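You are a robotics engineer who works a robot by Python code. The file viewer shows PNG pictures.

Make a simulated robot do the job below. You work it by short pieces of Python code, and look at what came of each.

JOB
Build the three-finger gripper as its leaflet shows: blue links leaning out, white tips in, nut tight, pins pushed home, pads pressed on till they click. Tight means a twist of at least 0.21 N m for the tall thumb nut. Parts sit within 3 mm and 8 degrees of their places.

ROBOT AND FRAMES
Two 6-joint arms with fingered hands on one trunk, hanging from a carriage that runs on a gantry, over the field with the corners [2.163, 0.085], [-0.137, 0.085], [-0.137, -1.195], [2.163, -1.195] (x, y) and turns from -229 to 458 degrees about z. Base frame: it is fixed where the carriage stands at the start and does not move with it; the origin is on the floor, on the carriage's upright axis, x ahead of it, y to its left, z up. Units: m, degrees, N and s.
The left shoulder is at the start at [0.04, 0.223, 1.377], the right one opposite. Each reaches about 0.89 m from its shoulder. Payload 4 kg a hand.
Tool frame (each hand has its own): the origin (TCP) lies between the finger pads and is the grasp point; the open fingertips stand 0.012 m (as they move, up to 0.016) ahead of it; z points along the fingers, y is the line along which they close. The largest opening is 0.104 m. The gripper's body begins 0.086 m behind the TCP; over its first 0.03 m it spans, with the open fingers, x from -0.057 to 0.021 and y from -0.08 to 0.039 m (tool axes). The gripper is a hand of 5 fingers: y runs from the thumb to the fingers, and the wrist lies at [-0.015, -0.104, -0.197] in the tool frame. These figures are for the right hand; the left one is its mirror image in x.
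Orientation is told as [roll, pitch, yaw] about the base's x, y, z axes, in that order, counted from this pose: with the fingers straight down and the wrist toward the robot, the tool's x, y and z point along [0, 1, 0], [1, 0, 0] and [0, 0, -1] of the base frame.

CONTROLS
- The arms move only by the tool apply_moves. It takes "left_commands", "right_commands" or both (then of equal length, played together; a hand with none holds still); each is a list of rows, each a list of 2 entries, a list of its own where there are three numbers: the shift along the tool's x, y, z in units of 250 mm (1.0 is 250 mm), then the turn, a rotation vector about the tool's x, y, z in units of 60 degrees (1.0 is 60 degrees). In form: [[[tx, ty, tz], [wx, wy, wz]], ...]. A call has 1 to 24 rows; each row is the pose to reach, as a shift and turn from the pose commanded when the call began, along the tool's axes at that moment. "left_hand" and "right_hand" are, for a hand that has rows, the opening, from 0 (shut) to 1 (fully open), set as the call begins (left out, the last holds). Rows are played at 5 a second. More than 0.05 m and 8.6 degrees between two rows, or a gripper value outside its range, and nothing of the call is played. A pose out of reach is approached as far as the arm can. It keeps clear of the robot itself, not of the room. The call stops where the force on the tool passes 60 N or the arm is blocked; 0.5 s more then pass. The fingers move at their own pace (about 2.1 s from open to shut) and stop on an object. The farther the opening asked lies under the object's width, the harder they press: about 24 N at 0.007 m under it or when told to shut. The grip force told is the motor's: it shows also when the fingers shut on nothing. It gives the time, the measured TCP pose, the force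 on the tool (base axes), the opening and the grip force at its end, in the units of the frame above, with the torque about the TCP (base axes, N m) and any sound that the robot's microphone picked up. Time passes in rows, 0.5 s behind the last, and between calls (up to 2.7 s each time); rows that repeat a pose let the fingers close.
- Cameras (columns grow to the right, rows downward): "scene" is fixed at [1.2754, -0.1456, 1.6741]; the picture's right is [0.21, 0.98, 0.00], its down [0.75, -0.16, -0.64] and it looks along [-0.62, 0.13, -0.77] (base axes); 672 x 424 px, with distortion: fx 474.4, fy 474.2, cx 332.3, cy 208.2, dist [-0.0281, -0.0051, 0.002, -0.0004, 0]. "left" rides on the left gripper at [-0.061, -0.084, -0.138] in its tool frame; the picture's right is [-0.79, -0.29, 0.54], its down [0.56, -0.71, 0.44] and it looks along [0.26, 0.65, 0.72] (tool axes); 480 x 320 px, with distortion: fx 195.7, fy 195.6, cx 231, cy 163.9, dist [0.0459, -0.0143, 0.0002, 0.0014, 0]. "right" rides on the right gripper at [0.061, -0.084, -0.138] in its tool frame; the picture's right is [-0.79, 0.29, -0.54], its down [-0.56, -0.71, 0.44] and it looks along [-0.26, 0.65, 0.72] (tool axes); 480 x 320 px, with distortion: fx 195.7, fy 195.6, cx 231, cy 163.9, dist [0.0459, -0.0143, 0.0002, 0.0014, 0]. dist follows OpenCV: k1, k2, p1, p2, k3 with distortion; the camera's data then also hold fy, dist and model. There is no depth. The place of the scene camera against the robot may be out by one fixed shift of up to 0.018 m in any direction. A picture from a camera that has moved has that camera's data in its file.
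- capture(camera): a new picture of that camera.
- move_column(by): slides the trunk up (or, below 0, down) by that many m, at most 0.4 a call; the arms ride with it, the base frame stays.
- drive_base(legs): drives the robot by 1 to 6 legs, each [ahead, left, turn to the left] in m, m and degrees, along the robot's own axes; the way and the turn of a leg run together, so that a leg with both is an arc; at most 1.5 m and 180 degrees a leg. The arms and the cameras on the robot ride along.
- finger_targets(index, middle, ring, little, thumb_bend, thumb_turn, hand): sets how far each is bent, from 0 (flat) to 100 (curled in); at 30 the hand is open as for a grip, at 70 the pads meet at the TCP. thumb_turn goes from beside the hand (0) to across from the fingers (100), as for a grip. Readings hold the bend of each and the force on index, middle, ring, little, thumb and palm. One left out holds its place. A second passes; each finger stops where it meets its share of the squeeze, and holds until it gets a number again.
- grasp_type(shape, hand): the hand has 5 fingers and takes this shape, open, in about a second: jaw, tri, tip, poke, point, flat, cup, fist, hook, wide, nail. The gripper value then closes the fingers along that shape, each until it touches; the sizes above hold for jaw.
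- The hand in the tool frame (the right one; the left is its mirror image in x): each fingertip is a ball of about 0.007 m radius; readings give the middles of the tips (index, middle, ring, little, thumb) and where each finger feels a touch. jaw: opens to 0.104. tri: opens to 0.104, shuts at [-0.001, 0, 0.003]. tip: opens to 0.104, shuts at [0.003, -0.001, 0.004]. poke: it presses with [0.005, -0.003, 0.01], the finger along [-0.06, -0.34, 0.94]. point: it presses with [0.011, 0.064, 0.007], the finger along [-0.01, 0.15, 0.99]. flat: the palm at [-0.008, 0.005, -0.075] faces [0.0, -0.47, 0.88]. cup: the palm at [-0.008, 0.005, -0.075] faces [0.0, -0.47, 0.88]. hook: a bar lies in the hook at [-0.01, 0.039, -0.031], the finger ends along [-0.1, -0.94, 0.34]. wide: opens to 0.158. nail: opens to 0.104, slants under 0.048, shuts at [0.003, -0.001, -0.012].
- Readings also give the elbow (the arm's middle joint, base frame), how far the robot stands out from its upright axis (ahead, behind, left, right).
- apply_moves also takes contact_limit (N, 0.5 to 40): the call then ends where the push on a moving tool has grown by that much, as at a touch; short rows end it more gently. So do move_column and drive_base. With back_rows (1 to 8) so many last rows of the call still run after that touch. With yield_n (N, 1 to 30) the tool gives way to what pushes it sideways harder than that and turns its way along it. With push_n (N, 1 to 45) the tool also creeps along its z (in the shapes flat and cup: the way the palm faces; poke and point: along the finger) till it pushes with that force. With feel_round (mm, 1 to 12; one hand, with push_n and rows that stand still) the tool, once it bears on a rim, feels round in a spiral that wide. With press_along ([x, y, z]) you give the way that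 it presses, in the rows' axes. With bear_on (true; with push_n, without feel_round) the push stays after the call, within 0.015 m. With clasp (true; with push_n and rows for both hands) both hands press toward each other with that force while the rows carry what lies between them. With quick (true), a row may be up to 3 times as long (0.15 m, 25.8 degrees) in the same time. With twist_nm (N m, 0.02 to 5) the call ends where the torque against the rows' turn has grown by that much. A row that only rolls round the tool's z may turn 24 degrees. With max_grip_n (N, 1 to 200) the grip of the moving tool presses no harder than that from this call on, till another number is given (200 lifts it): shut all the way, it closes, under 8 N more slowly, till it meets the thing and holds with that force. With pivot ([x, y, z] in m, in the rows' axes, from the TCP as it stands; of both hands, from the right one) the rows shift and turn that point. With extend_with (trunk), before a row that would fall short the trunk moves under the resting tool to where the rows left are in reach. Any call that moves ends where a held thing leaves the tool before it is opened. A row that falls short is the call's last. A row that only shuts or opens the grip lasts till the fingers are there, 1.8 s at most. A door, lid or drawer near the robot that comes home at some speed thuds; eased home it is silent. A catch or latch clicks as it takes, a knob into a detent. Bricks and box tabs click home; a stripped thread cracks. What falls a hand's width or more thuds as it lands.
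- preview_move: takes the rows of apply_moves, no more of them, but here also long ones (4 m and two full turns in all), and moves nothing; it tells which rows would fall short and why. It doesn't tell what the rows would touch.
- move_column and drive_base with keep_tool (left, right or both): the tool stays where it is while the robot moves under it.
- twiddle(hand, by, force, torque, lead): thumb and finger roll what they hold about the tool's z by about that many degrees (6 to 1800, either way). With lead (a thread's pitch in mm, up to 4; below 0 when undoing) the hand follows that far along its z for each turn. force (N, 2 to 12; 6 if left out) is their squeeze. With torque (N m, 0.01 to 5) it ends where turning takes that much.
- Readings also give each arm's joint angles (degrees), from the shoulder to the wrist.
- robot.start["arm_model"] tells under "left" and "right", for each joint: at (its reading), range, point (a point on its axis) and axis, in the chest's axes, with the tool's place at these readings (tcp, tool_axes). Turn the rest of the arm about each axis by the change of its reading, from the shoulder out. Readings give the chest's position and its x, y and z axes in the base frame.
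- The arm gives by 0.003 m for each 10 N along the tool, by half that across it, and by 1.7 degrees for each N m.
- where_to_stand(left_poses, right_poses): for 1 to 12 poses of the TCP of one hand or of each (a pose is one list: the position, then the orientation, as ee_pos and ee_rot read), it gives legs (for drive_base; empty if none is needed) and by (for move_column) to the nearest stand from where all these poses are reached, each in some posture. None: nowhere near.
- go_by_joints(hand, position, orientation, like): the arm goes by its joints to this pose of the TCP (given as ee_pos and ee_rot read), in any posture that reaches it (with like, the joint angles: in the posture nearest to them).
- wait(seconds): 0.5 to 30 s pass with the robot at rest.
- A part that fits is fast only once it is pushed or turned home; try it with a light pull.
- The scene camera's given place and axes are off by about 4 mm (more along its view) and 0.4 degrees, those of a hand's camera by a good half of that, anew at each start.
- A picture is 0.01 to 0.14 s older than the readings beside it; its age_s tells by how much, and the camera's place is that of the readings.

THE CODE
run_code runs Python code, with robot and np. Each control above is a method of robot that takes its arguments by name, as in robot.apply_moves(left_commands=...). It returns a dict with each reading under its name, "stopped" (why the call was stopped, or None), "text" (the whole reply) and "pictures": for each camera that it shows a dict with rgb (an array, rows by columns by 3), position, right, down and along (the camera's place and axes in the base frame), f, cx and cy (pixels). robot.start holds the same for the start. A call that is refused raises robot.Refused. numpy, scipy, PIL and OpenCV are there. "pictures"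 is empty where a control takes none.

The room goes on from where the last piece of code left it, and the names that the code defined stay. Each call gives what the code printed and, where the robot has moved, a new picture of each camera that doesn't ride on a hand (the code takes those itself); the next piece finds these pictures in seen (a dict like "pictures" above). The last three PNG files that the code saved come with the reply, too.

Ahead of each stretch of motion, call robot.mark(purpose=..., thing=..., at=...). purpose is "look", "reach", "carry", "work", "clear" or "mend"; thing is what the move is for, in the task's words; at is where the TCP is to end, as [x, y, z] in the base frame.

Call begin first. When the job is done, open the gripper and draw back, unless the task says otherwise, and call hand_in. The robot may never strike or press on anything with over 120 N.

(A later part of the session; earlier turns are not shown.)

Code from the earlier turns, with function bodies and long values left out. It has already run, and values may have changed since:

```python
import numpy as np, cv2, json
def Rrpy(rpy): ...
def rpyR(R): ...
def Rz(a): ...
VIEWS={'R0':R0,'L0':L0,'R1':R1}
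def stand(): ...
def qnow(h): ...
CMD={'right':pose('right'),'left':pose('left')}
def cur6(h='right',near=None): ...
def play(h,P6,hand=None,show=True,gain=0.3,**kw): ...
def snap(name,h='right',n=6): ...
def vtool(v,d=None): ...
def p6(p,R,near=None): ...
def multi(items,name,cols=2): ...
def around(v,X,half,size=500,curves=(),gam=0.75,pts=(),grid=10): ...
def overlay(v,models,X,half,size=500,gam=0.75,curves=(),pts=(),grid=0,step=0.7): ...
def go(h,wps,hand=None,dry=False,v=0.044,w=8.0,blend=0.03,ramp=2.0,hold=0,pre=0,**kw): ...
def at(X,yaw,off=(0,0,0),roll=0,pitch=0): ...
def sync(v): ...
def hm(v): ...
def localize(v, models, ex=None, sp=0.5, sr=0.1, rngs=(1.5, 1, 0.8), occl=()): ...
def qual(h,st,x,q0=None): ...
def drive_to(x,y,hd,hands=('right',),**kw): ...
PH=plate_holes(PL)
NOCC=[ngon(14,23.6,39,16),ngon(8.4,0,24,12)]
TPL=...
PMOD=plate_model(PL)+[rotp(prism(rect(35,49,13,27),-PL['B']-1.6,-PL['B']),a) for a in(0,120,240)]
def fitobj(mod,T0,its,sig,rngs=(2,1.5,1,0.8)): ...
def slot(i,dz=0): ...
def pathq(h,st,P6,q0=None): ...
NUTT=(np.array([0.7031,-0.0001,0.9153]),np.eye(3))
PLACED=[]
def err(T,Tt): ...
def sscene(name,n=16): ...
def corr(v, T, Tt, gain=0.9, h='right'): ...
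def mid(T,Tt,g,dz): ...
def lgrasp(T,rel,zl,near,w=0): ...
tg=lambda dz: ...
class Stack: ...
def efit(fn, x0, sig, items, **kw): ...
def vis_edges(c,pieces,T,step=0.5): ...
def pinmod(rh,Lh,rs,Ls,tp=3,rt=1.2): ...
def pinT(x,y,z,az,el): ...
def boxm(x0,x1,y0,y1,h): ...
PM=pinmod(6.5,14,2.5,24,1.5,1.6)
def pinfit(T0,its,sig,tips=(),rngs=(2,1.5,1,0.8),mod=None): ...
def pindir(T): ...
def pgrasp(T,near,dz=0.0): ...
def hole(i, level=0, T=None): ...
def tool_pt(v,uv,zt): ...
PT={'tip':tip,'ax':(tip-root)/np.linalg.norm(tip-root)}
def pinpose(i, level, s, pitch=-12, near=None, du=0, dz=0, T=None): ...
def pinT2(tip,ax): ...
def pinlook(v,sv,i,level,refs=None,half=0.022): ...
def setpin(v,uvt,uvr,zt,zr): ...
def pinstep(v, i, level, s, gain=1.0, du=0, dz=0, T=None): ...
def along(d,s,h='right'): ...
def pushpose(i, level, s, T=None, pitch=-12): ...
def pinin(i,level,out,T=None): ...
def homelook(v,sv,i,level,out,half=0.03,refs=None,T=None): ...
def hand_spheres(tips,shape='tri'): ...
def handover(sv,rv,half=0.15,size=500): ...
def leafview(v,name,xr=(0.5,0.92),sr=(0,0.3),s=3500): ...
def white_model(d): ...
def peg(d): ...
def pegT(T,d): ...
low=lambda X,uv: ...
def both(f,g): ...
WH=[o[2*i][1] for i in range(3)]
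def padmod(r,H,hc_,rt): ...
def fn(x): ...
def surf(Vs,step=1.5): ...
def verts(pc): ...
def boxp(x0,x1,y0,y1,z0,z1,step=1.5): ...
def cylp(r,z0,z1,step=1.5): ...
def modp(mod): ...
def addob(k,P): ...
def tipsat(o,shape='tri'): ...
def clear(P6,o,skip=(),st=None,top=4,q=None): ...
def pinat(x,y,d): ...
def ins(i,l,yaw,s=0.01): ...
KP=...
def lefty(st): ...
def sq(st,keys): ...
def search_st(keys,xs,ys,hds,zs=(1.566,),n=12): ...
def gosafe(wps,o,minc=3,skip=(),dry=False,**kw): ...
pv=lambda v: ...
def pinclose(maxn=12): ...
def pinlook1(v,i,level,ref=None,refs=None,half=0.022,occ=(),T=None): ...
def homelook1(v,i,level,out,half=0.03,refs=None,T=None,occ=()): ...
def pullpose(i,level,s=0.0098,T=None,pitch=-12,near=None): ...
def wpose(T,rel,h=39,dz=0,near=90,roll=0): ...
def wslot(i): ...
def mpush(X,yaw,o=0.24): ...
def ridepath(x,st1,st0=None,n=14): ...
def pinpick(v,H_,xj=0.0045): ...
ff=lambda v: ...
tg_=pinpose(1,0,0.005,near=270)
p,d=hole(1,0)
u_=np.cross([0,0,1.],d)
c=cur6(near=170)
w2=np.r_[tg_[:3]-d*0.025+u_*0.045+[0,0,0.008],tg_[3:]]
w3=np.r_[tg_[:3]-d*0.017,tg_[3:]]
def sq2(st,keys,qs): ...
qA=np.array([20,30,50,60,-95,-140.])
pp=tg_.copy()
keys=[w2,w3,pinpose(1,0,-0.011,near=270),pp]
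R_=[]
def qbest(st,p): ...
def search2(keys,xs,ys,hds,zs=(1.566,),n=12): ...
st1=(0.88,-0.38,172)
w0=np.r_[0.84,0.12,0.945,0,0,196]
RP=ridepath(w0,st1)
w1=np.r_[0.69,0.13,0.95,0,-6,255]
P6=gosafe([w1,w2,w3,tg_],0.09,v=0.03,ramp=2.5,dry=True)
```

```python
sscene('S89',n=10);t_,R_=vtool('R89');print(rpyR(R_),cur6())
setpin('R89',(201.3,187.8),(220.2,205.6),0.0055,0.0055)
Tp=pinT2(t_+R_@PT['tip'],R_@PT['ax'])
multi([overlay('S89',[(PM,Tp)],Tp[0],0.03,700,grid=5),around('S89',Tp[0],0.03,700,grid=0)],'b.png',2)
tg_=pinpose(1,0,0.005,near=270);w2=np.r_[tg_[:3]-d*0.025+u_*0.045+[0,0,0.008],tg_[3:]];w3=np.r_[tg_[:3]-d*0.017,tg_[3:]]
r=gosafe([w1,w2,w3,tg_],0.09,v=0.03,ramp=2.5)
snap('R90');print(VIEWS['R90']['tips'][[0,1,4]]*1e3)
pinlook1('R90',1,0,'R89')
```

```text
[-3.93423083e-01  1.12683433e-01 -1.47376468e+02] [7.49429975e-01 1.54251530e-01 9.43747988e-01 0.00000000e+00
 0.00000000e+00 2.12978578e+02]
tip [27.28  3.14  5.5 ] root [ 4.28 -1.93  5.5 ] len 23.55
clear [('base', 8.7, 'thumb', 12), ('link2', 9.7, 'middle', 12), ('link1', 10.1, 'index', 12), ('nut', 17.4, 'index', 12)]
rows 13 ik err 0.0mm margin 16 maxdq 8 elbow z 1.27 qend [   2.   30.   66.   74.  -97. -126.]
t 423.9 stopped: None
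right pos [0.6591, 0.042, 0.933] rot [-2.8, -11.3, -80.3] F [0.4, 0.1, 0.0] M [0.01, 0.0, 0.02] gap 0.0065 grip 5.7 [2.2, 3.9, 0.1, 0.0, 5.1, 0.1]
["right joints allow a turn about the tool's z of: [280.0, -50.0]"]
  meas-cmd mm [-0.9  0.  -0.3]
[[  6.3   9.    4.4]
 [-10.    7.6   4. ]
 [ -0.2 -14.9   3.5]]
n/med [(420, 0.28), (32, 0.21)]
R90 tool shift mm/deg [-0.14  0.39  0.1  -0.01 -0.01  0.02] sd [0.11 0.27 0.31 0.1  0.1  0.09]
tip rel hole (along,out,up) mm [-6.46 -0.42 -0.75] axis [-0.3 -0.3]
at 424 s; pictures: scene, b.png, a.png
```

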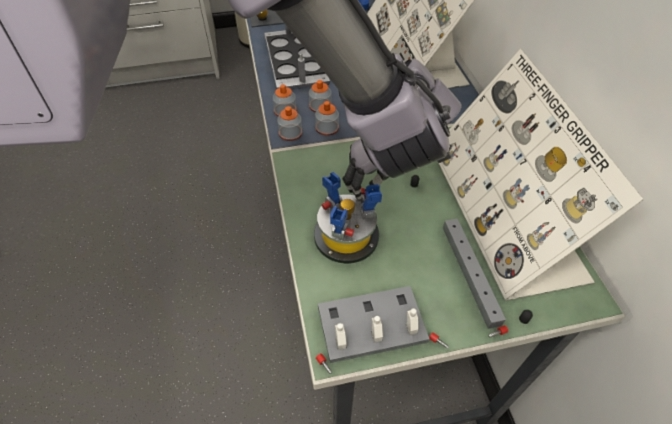

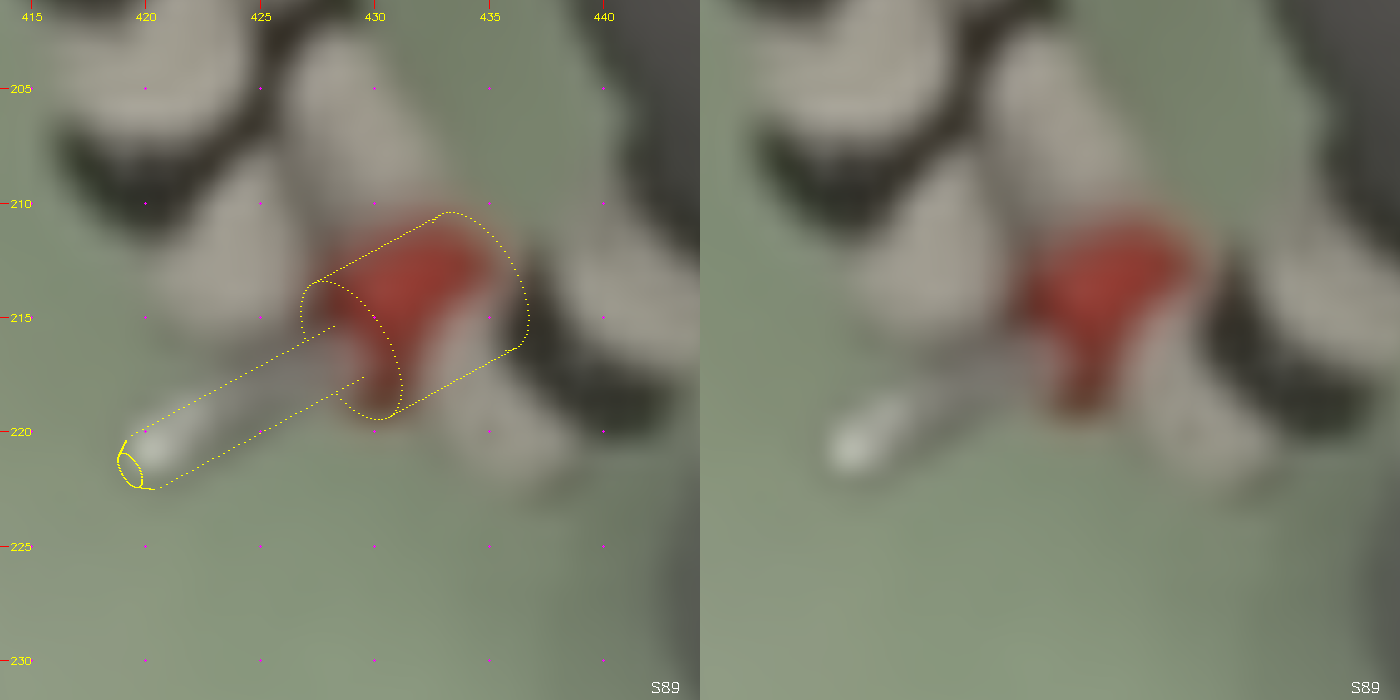

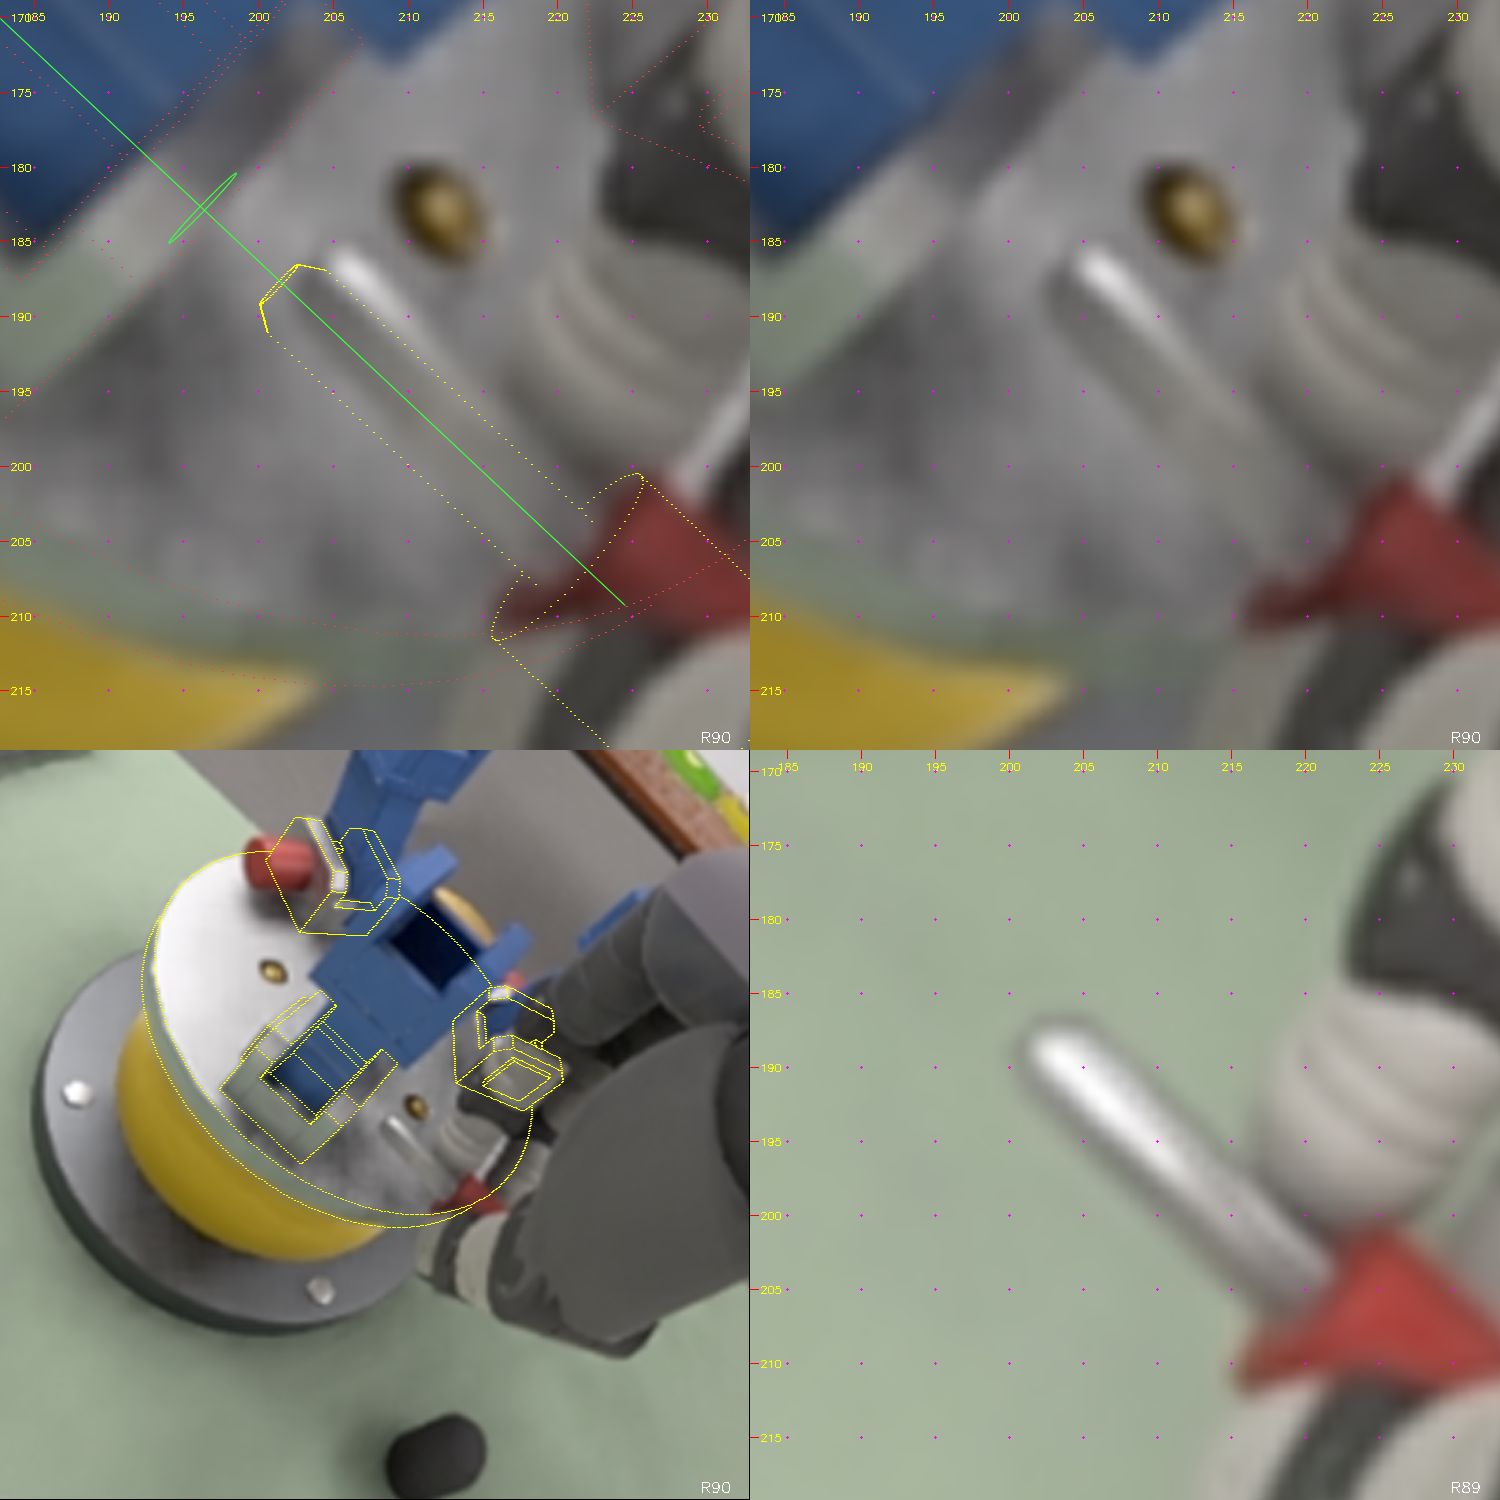

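```python
snap('R90b',n=16)
def enh(v,box,s=20,lo=None,hi=None,lines=()):
    img=VIEWS[v]['rgb'].astype(np.float32);x0,y0,x1,y1=box
    M=np.array([[1/s,0,x0],[0,1/s,y0]]);o=cv2.warpAffine(img,M,(int((x1-x0)*s),int((y1-y0)*s)),flags=cv2.INTER_CUBIC|cv2.WARP_INVERSE_MAP)
    g_=o.mean(2);lo=np.percentile(g_,8) if lo is None else lo;hi=np.percentile(g_,92) if hi is None else hi
    o=np.clip((o-lo)/(hi-lo)*255,0,255).astype(np.uint8).copy()
    for x in range(x0,x1,2):
        if x%4==0: cv2.putText(o,str(x),(int((x-x0)*s)-10,12),0,0.4,(255,255,0),1)
        for y in range(y0,y1,2): cv2.circle(o,(int((x-x0)*s),int((y-y0)*s)),1,(255,0,255),-1)
    for y in range(y0,y1,2): cv2.putText(o,str(y),(2,int((y-y0)*s)+4),0,0.4,(255,255,0),1)
    return o
multi([enh('R90b',(196,180,232,214),lo=80,hi=140),enh('R89',(196,180,232,214),lo=80,hi=200)],'a.png',2)
```

```text
at 424 s; pictures: a.png
```

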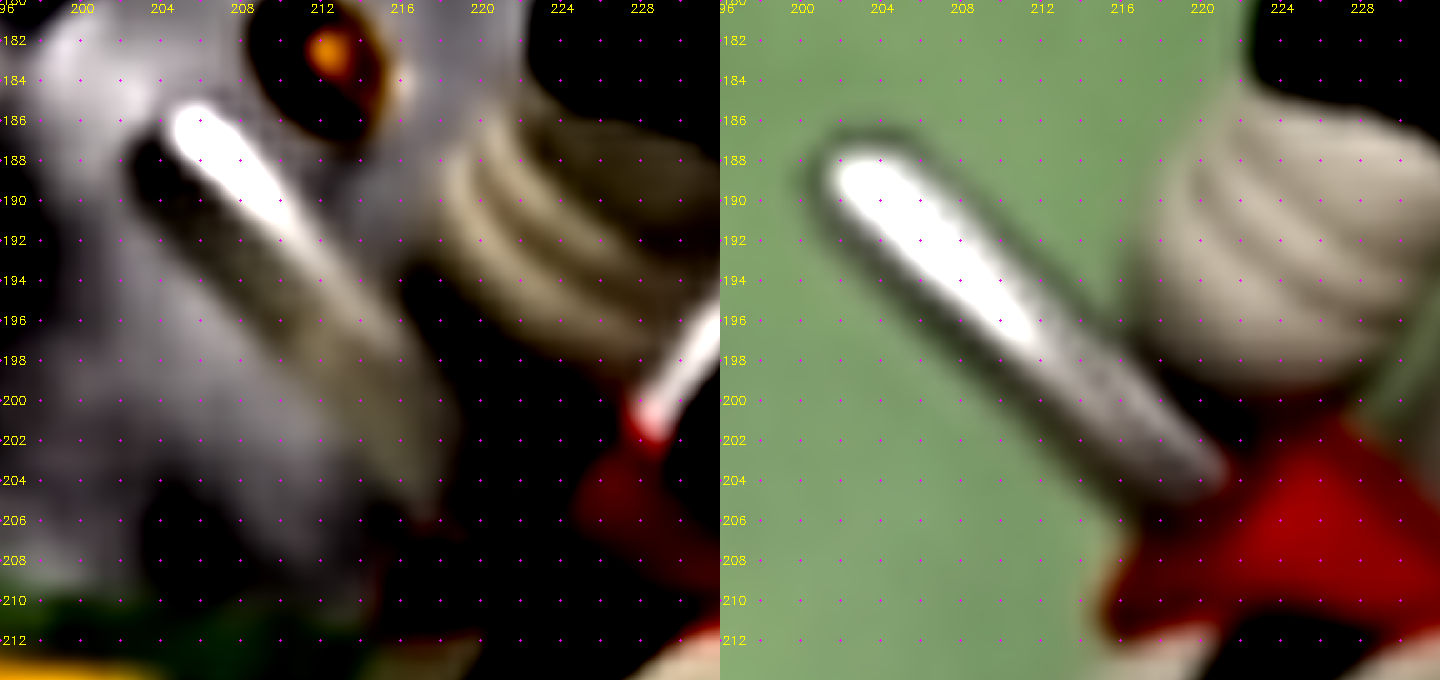

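```python
sscene('S90',n=16);t_,R_=vtool('R90');ims=[]
for zt in(5.5,3.5,1.5):
    setpin('R90',(203.6,186.2),(220.3,205.6),zt/1e3,0.0055);Tp=pinT2(t_+R_@PT['tip'],R_@PT['ax']);ims.append(overlay('S90',[(PM,Tp)],t_+R_@[0.012,0,0.005],0.026,700))
ims.append(around('S90',t_+R_@[0.012,0,0.005],0.026,700,grid=5))
multi(ims,'a.png',2)
multi([enh('R90b',(210,176,250,226),s=16,lo=20,hi=150),enh('R89',(210,176,250,226),s=16,lo=20,hi=220)],'b.png',2)
```

```text
tip [26.03  5.8   5.5 ] root [ 4.19 -1.87  5.5 ] len 23.15
tip [26.52  4.57  3.5 ] root [ 4.19 -1.87  5.5 ] len 23.33
tip [27.02  3.33  1.5 ] root [ 4.19 -1.87  5.5 ] len 23.76
at 424 s; pictures: a.png, b.png
```

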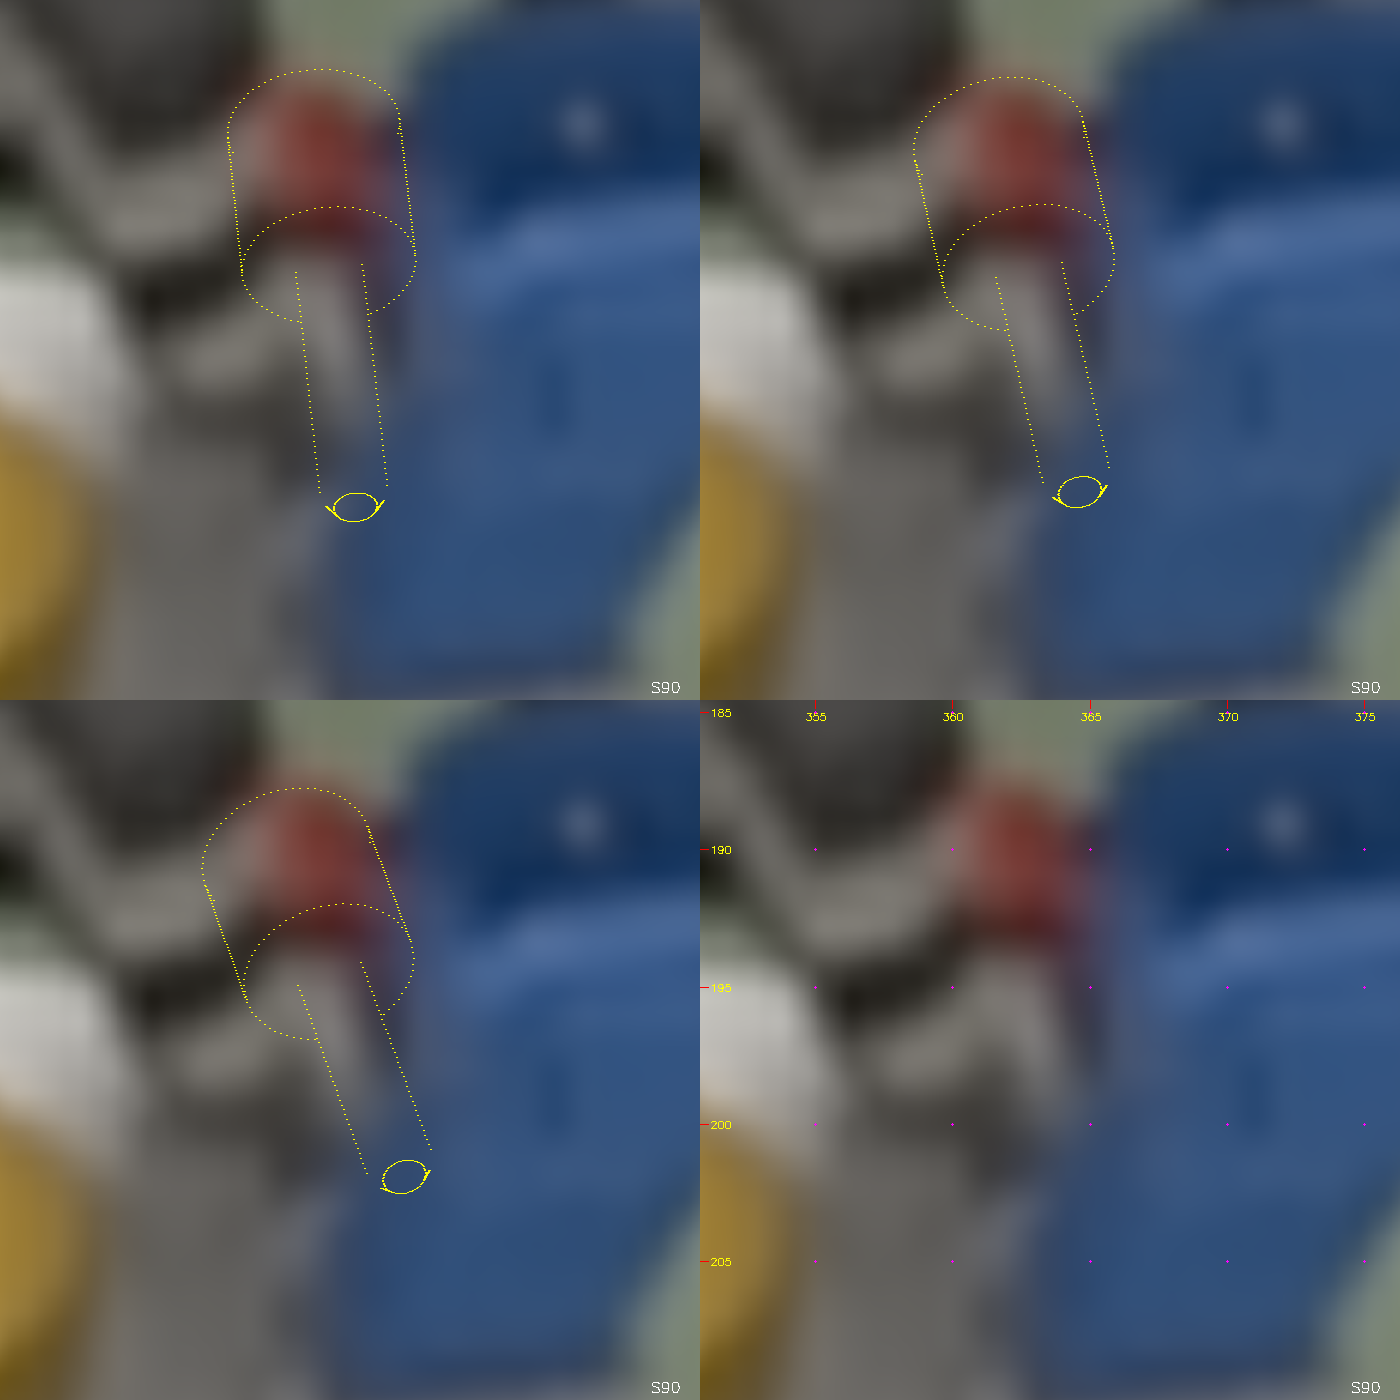

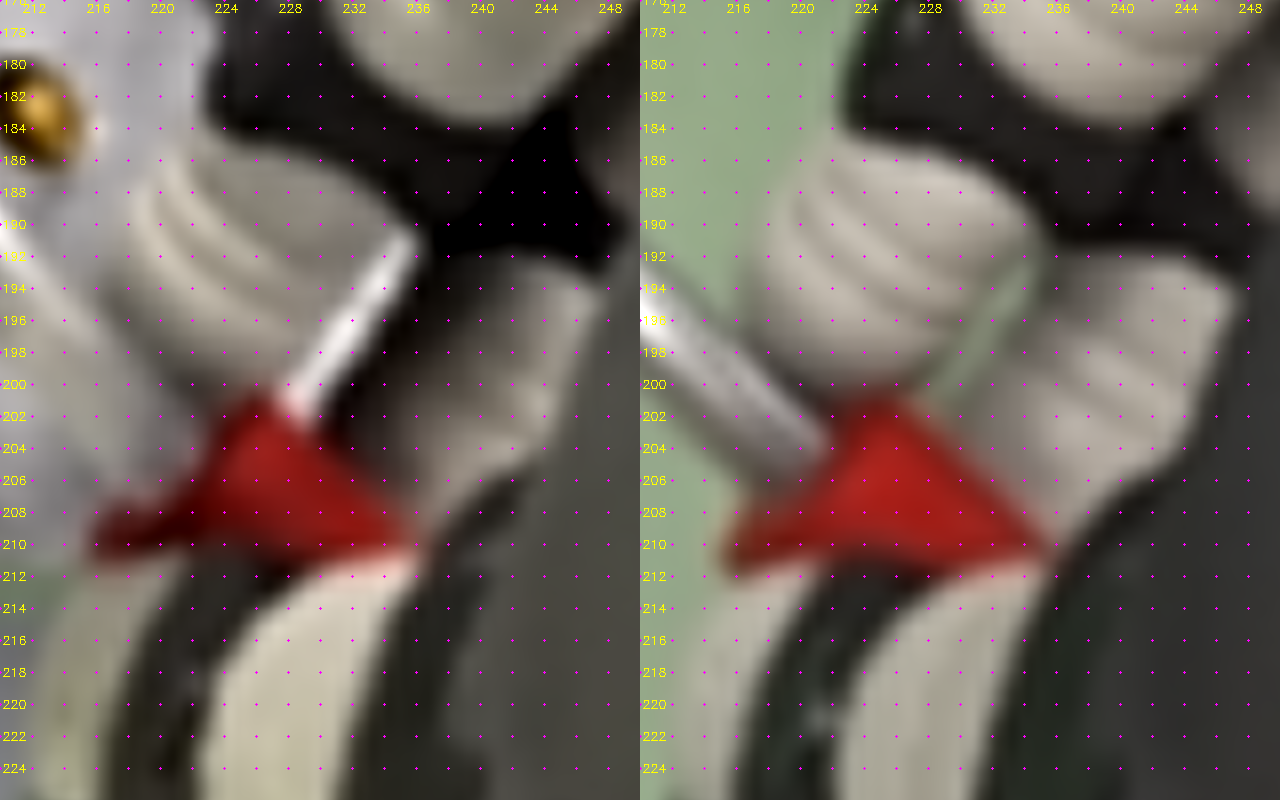

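```python
setpin('R90',(203.6,186.2),(220.3,205.6),0.0053,0.0055)
PT0=dict(PT)
for da in(0,3,6):
  PT['ax']=Rz(-da)@PT0['ax']
  for pt in(-4,-8,-12,-16):
    x=pinpose(1,0,-0.009,pitch=pt,near=270);x0=pinpose(1,0,0.004,pitch=pt,near=270);print(da,pt,x[3:].round(1),[(a,float(b),c_) for a,b,c_,_ in clear(x,0.04,top=4)],[(a,float(b),c_) for a,b,c_,_ in clear(x0,0.04,top=1)],qbest(stand(),x0))
PT.update(PT0)
```

```text
tip [26.08  5.68  5.3 ] root [ 4.19 -1.87  5.5 ] len 23.15
0 -4 [ -1.8  -3.7 286.5] [('link1', -0.9, 'index'), ('nut', 4.9, 'index'), ('base', 6.6, 'thumb'), ('link2', 8.3, 'middle')] [('link2', 4.2, 'middle')] 18
0 -8 [ -3.1  -7.5 286.6] [('link1', -0.4, 'index'), ('base', 6.2, 'thumb'), ('nut', 6.8, 'index'), ('link2', 10.7, 'middle')] [('link2', 7.3, 'middle')] 17
0 -12 [ -4.5 -11.3 286.8] [('link1', -0.4, 'index'), ('base', 5.7, 'thumb'), ('nut', 8.7, 'index'), ('link2', 13.5, 'middle')] [('link1', 4.6, 'index')] 15
0 -16 [ -5.8 -15.  287.1] [('link1', -3.0, 'index'), ('base', 5.2, 'thumb'), ('nut', 10.7, 'index'), ('link2', 16.3, 'middle')] [('link1', 2.5, 'index')] 13
3 -4 [ -1.6  -3.8 283.5] [('link1', -0.4, 'index'), ('nut', 5.8, 'index'), ('base', 6.5, 'thumb'), ('link2', 8.1, 'middle')] [('link2', 5.9, 'middle')] 20
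3 -8 [ -2.7  -7.6 283.6] [('link1', 0.1, 'index'), ('base', 5.9, 'thumb'), ('nut', 7.8, 'index'), ('link2', 10.7, 'middle')] [('base', 7.8, 'index')] 19
3 -12 [ -3.9 -11.5 283.8] [('link1', 0.2, 'index'), ('base', 5.3, 'thumb'), ('nut', 9.7, 'index'), ('link2', 13.7, 'middle')] [('link1', 5.4, 'index')] 17
3 -16 [ -5.  -15.3 284. ] [('link1', -3.4, 'index'), ('base', 4.8, 'thumb'), ('nut', 11.7, 'index'), ('link2', 16.7, 'middle')] [('link1', 3.5, 'index')] 15
6 -4 [ -1.4  -3.8 280.5] [('link1', 0.2, 'index'), ('base', 6.4, 'thumb'), ('nut', 6.8, 'index'), ('link2', 8.4, 'middle')] [('base', 7.1, 'index')] 22
6 -8 [ -2.3  -7.7 280.6] [('link1', 0.7, 'index'), ('base', 5.8, 'thumb'), ('nut', 8.9, 'index'), ('link2', 11.2, 'middle')] [('base', 7.6, 'index')] 20
6 -12 [ -3.2 -11.6 280.7] [('link1', -0.1, 'index'), ('base', 5.1, 'thumb'), ('nut', 10.7, 'index'), ('link2', 14.3, 'middle')] [('link1', 6.2, 'index')] 18
6 -16 [ -4.2 -15.5 280.9] [('link1', -3.9, 'index'), ('base', 4.4, 'thumb'), ('nut', 12.7, 'index'), ('link2', 17.4, 'middle')] [('link1', 4.5, 'index')] 16
at 424 s; pictures: none, as the robot has not moved
```

```python
sync('R90');PT['ax']=Rz(-2)@PT0['ax']
t_,R_=vtool('R90');x=pinpose(1,0,0.0035,pitch=-10,near=270)
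# keep the commanded-vs-true rotation offset out of the tip position
dR=R_@CMD['right'][1].T;x=p6(hole(1,0)[0]-d*0.0035-Rrpy(x[3:])@PT['tip'],dR.T@Rrpy(x[3:]),270);print(x)
r=gosafe([x],0.04,v=0.003,w=2,ramp=0)
snap('R91',n=12);print(VIEWS['R91']['tips'][[0,1,4]]*1e3);PT.update(PT0)
pinlook1('R91',1,0,'R90b')
multi([enh('R91',(192,176,232,214),lo=70,hi=150,s=18),enh('R90b',(192,176,232,214),lo=70,hi=150,s=18)],'b.png',2)
```

```text
[ 6.62310990e-01  4.22445760e-02  9.33135616e-01 -3.28392079e+00
 -9.91842161e+00  2.84981067e+02]
clear [('link1', 6.0, 'index', 2), ('base', 7.6, 'thumb', 2), ('link2', 10.1, 'middle', 2), ('nut', 16.4, 'index', 2)]
rows 3 ik err 0.1mm margin 17 maxdq 1 elbow z 1.27 qend [   1.   30.   68.   71.  -98. -129.]
t 425.0 stopped: None
right pos [0.6626, 0.0424, 0.9328] rot [-3.1, -9.8, -75.2] F [-0.4, 0.5, 0.0] M [0.01, 0.04, 0.02] gap 0.0065 grip 5.4 [2.2, 4.0, 0.0, 0.0, 5.1, 0.0]
["right joints allow a turn about the tool's z of: [290.0, -50.0]"]
  meas-cmd mm [ 0.3  0.2 -0.3]
[[  6.3   9.    4.4]
 [-10.    7.6   4. ]
 [ -0.2 -14.9   3.5]]
n/med [(396, 0.21), (23, 0.21)]
R91 tool shift mm/deg [-0.21  0.26 -0.17  0.    0.   -0.  ] sd [0.11 0.27 0.33 0.1  0.1  0.09]
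tip rel hole (along,out,up) mm [-3.09  0.54 -0.14] axis [-1.8  0.7]
at 425 s; pictures: scene, a.png, b.png
```

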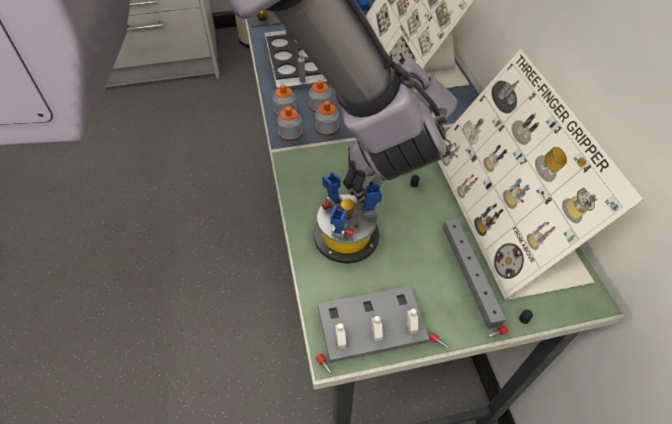

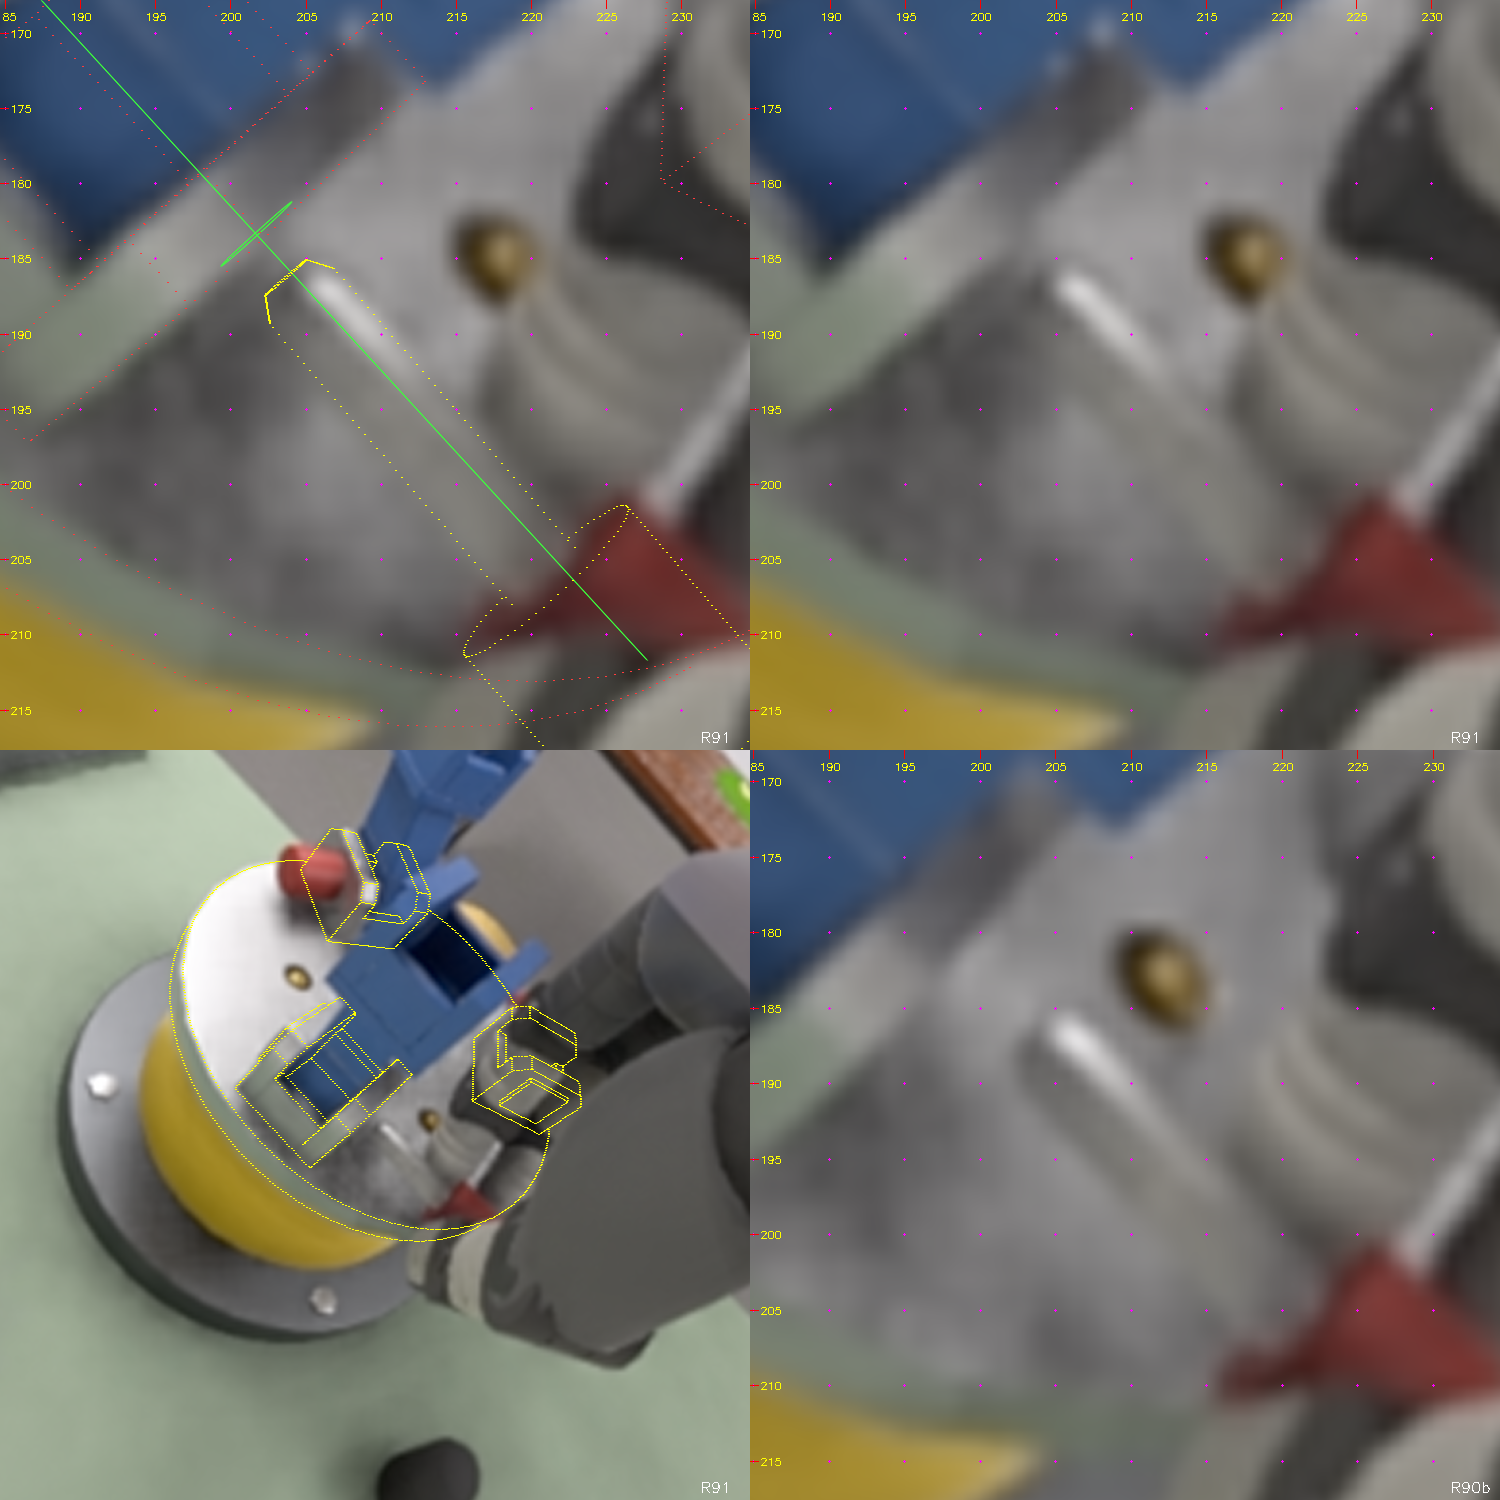

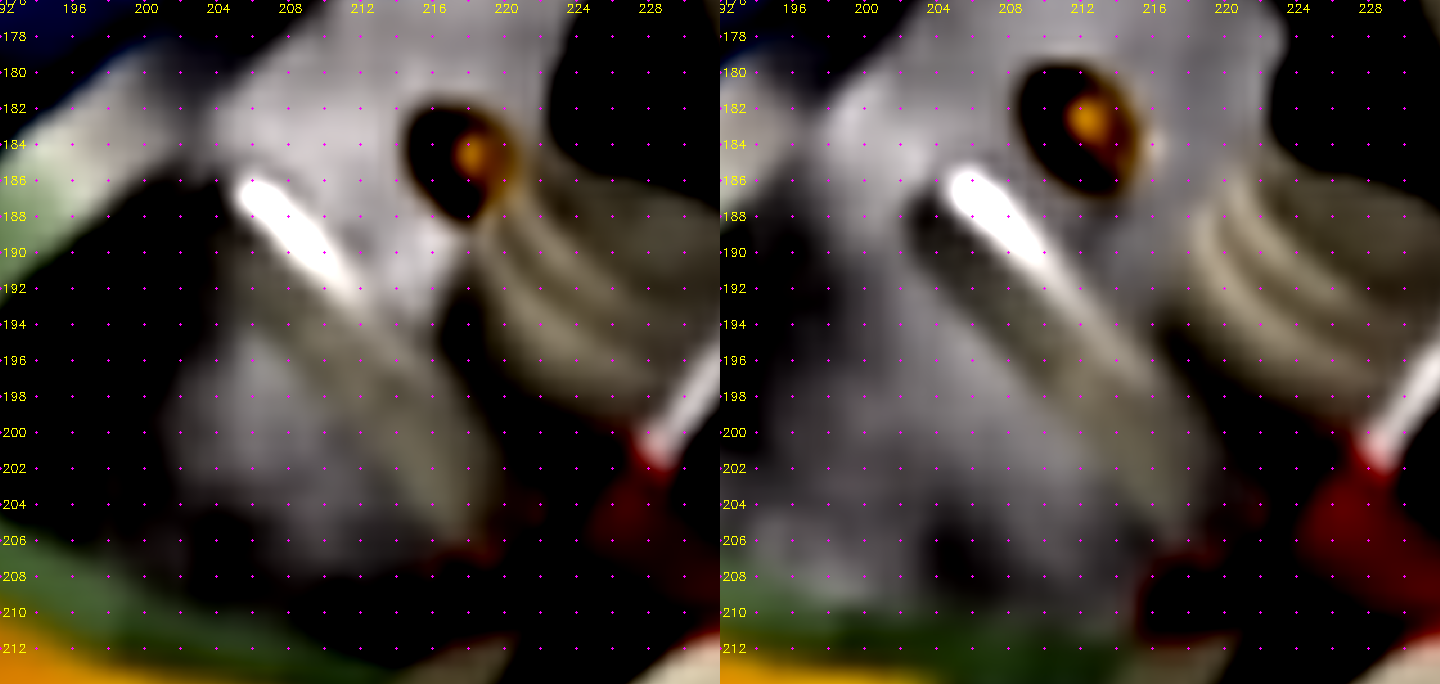

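```python
setpin('R91',(203.85,186.2),(220.4,205.6),0.0053,0.0055)
robot.mark(purpose='work',thing='lower pin into slot 1',at=pinpose(1,0,-0.0105,near=270)[:3].round(3).tolist())
sync('R91');v='R91'
r=go('right',[pinstep(v,1,0,0.0015,0.85),pinstep(v,1,0,-0.011,0.85)],v=0.0017,ramp=0,blend=0.0003,contact_limit=2.0)
snap('R92');print(VIEWS['R92']['tips'][[0,1,4]]*1e3)
pinlook1('R92',1,0,'R91')
```

```text
tip [25.87  5.82  5.3 ] root [ 4.1  -1.82  5.5 ] len 23.07
rows 9 ik err 0.0mm margin 17 maxdq 0 elbow z 1.27 qend [  -2.   31.   70.   72.  -98. -128.]
t 427.1 stopped: None
right pos [0.6758, 0.0416, 0.9347] rot [-3.1, -9.7, -75.5] F [-0.4, 0.7, 1.0] M [0.02, 0.02, 0.05] gap 0.0056 grip 5.4 [2.4, 3.9, 0.0, 0.1, 5.2, 0.0]
["right joints allow a turn about the tool's z of: [290.0, -50.0]"]
  meas-cmd mm [-1.1 -0.2  1.7]
[[  6.3   9.    4.4]
 [-10.4   6.9   3.7]
 [ -0.2 -14.9   3.5]]
n/med [(409, 0.2), (16, 0.26)]
R92 tool shift mm/deg [-0.09  0.37 -0.11  0.01 -0.    0.02] sd [0.11 0.27 0.33 0.1  0.1  0.09]
tip rel hole (along,out,up) mm [10.16  0.36  1.1 ] axis [-2.3  0.7]
at 427 s; pictures: scene, a.png
```

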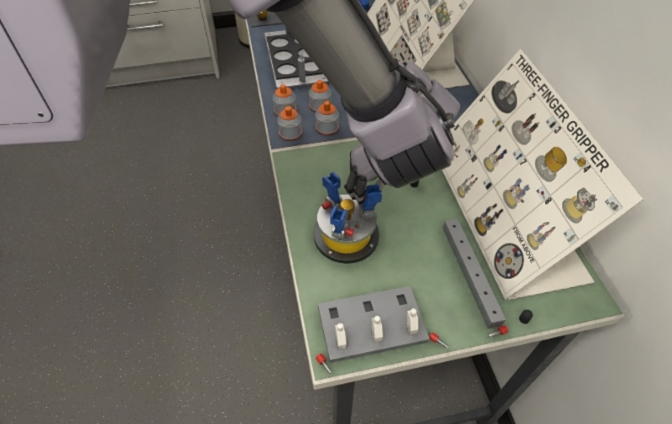

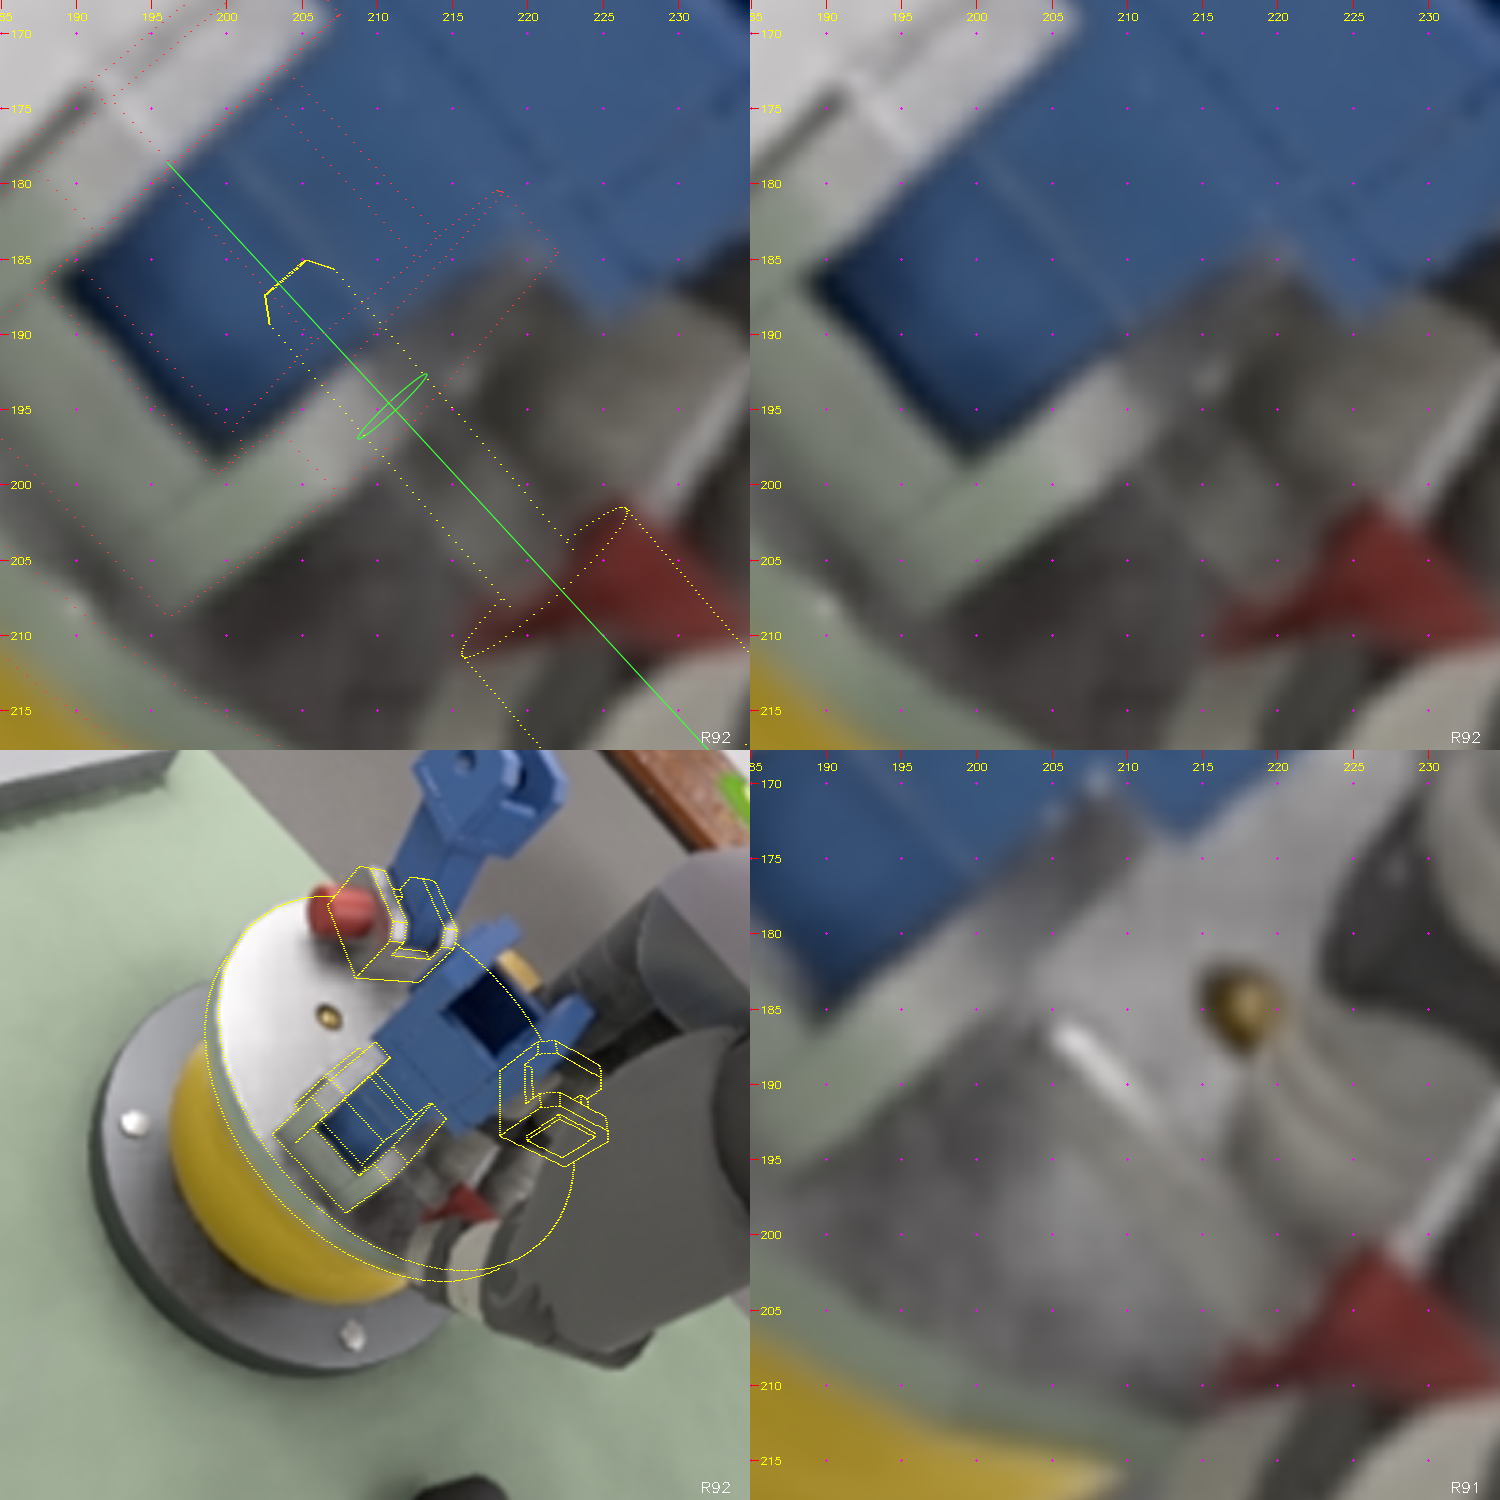

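```python
def pushpose2(i,level,s,dyaw=3,pitch=-12,T=None,near=270,o=0.21,dz=0):
    p,d=hole(i,level,T);yaw=np.degrees(np.arctan2(d[1],d[0]))-90+dyaw;yaw=(yaw-near+180)%360-180+near
    return at(p-d*s+[0,0,dz],yaw,(0.0068,0.0075+0.052*o-0.0005,0.004),pitch=pitch)
sync('R92');c=cur6(near=270)
robot.mark(purpose='work',thing='lower pin of slot 1: push home',at=pushpose2(1,0,0.021)[:3].round(3).tolist())
rows=[c.copy() for k in range(5)]
for k,s in enumerate((0,0,0.001,0.0025,0.004)): rows[k][:3]+=-d*s+u_*s*0.25
r=play('right',rows,hand=0.21,gain=0)
print(np.array(r['right_fingertips'])[[0,1,4]]*1e3)
snap('R93',n=3)
w1=along(d,-0.024);w1[5]=cur6(near=270)[5]-8;w1[:3]+=u_*0.002
x=pushpose2(1,0,0.038,dz=-0.001)
P6=gosafe([w1,x],0.21,v=0.012,blend=0.004,dry=True)
homelook1('R93',1,0,0.013)
```

```text
t 429.6 stopped: None
right pos [0.6729, 0.0418, 0.9337] rot [-3.1, -9.8, -75.5] F [-0.4, -0.7, 0.5] M [-0.05, 0.0, -0.02] gap 0.02 grip 0.1 [0.0, 0.0, 0.0, 0.0, 0.1, 0.1]
["right joints allow a turn about the tool's z of: [290.0, -50.0]"]
  meas-cmd mm [ 0.7 -1.6 -0.3]
[[  7.2  20.8   4.4]
 [ -9.3  18.1   4.2]
 [ -0.6 -19.2   2.9]]
clear [('link2', 4.4, 'middle', 0), ('base', 5.2, 'index', 4), ('link1', 5.3, 'index', 0), ('nut', 7.8, 'index', 0)]
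rows 5 ik err 0.1mm margin 18 maxdq 6 elbow z 1.27 qend [   6.   31.   57.   77.  -94. -124.]
n/med [(398, 0.21), (24, 0.32)]
R93 tool shift mm/deg [-0.19  0.35  0.04  0.   -0.01  0.01] sd [0.12 0.28 0.33 0.1  0.1  0.09]
index rel hole [ -6.2 -18.7   5.1]
at 430 s; pictures: scene, a.png
```

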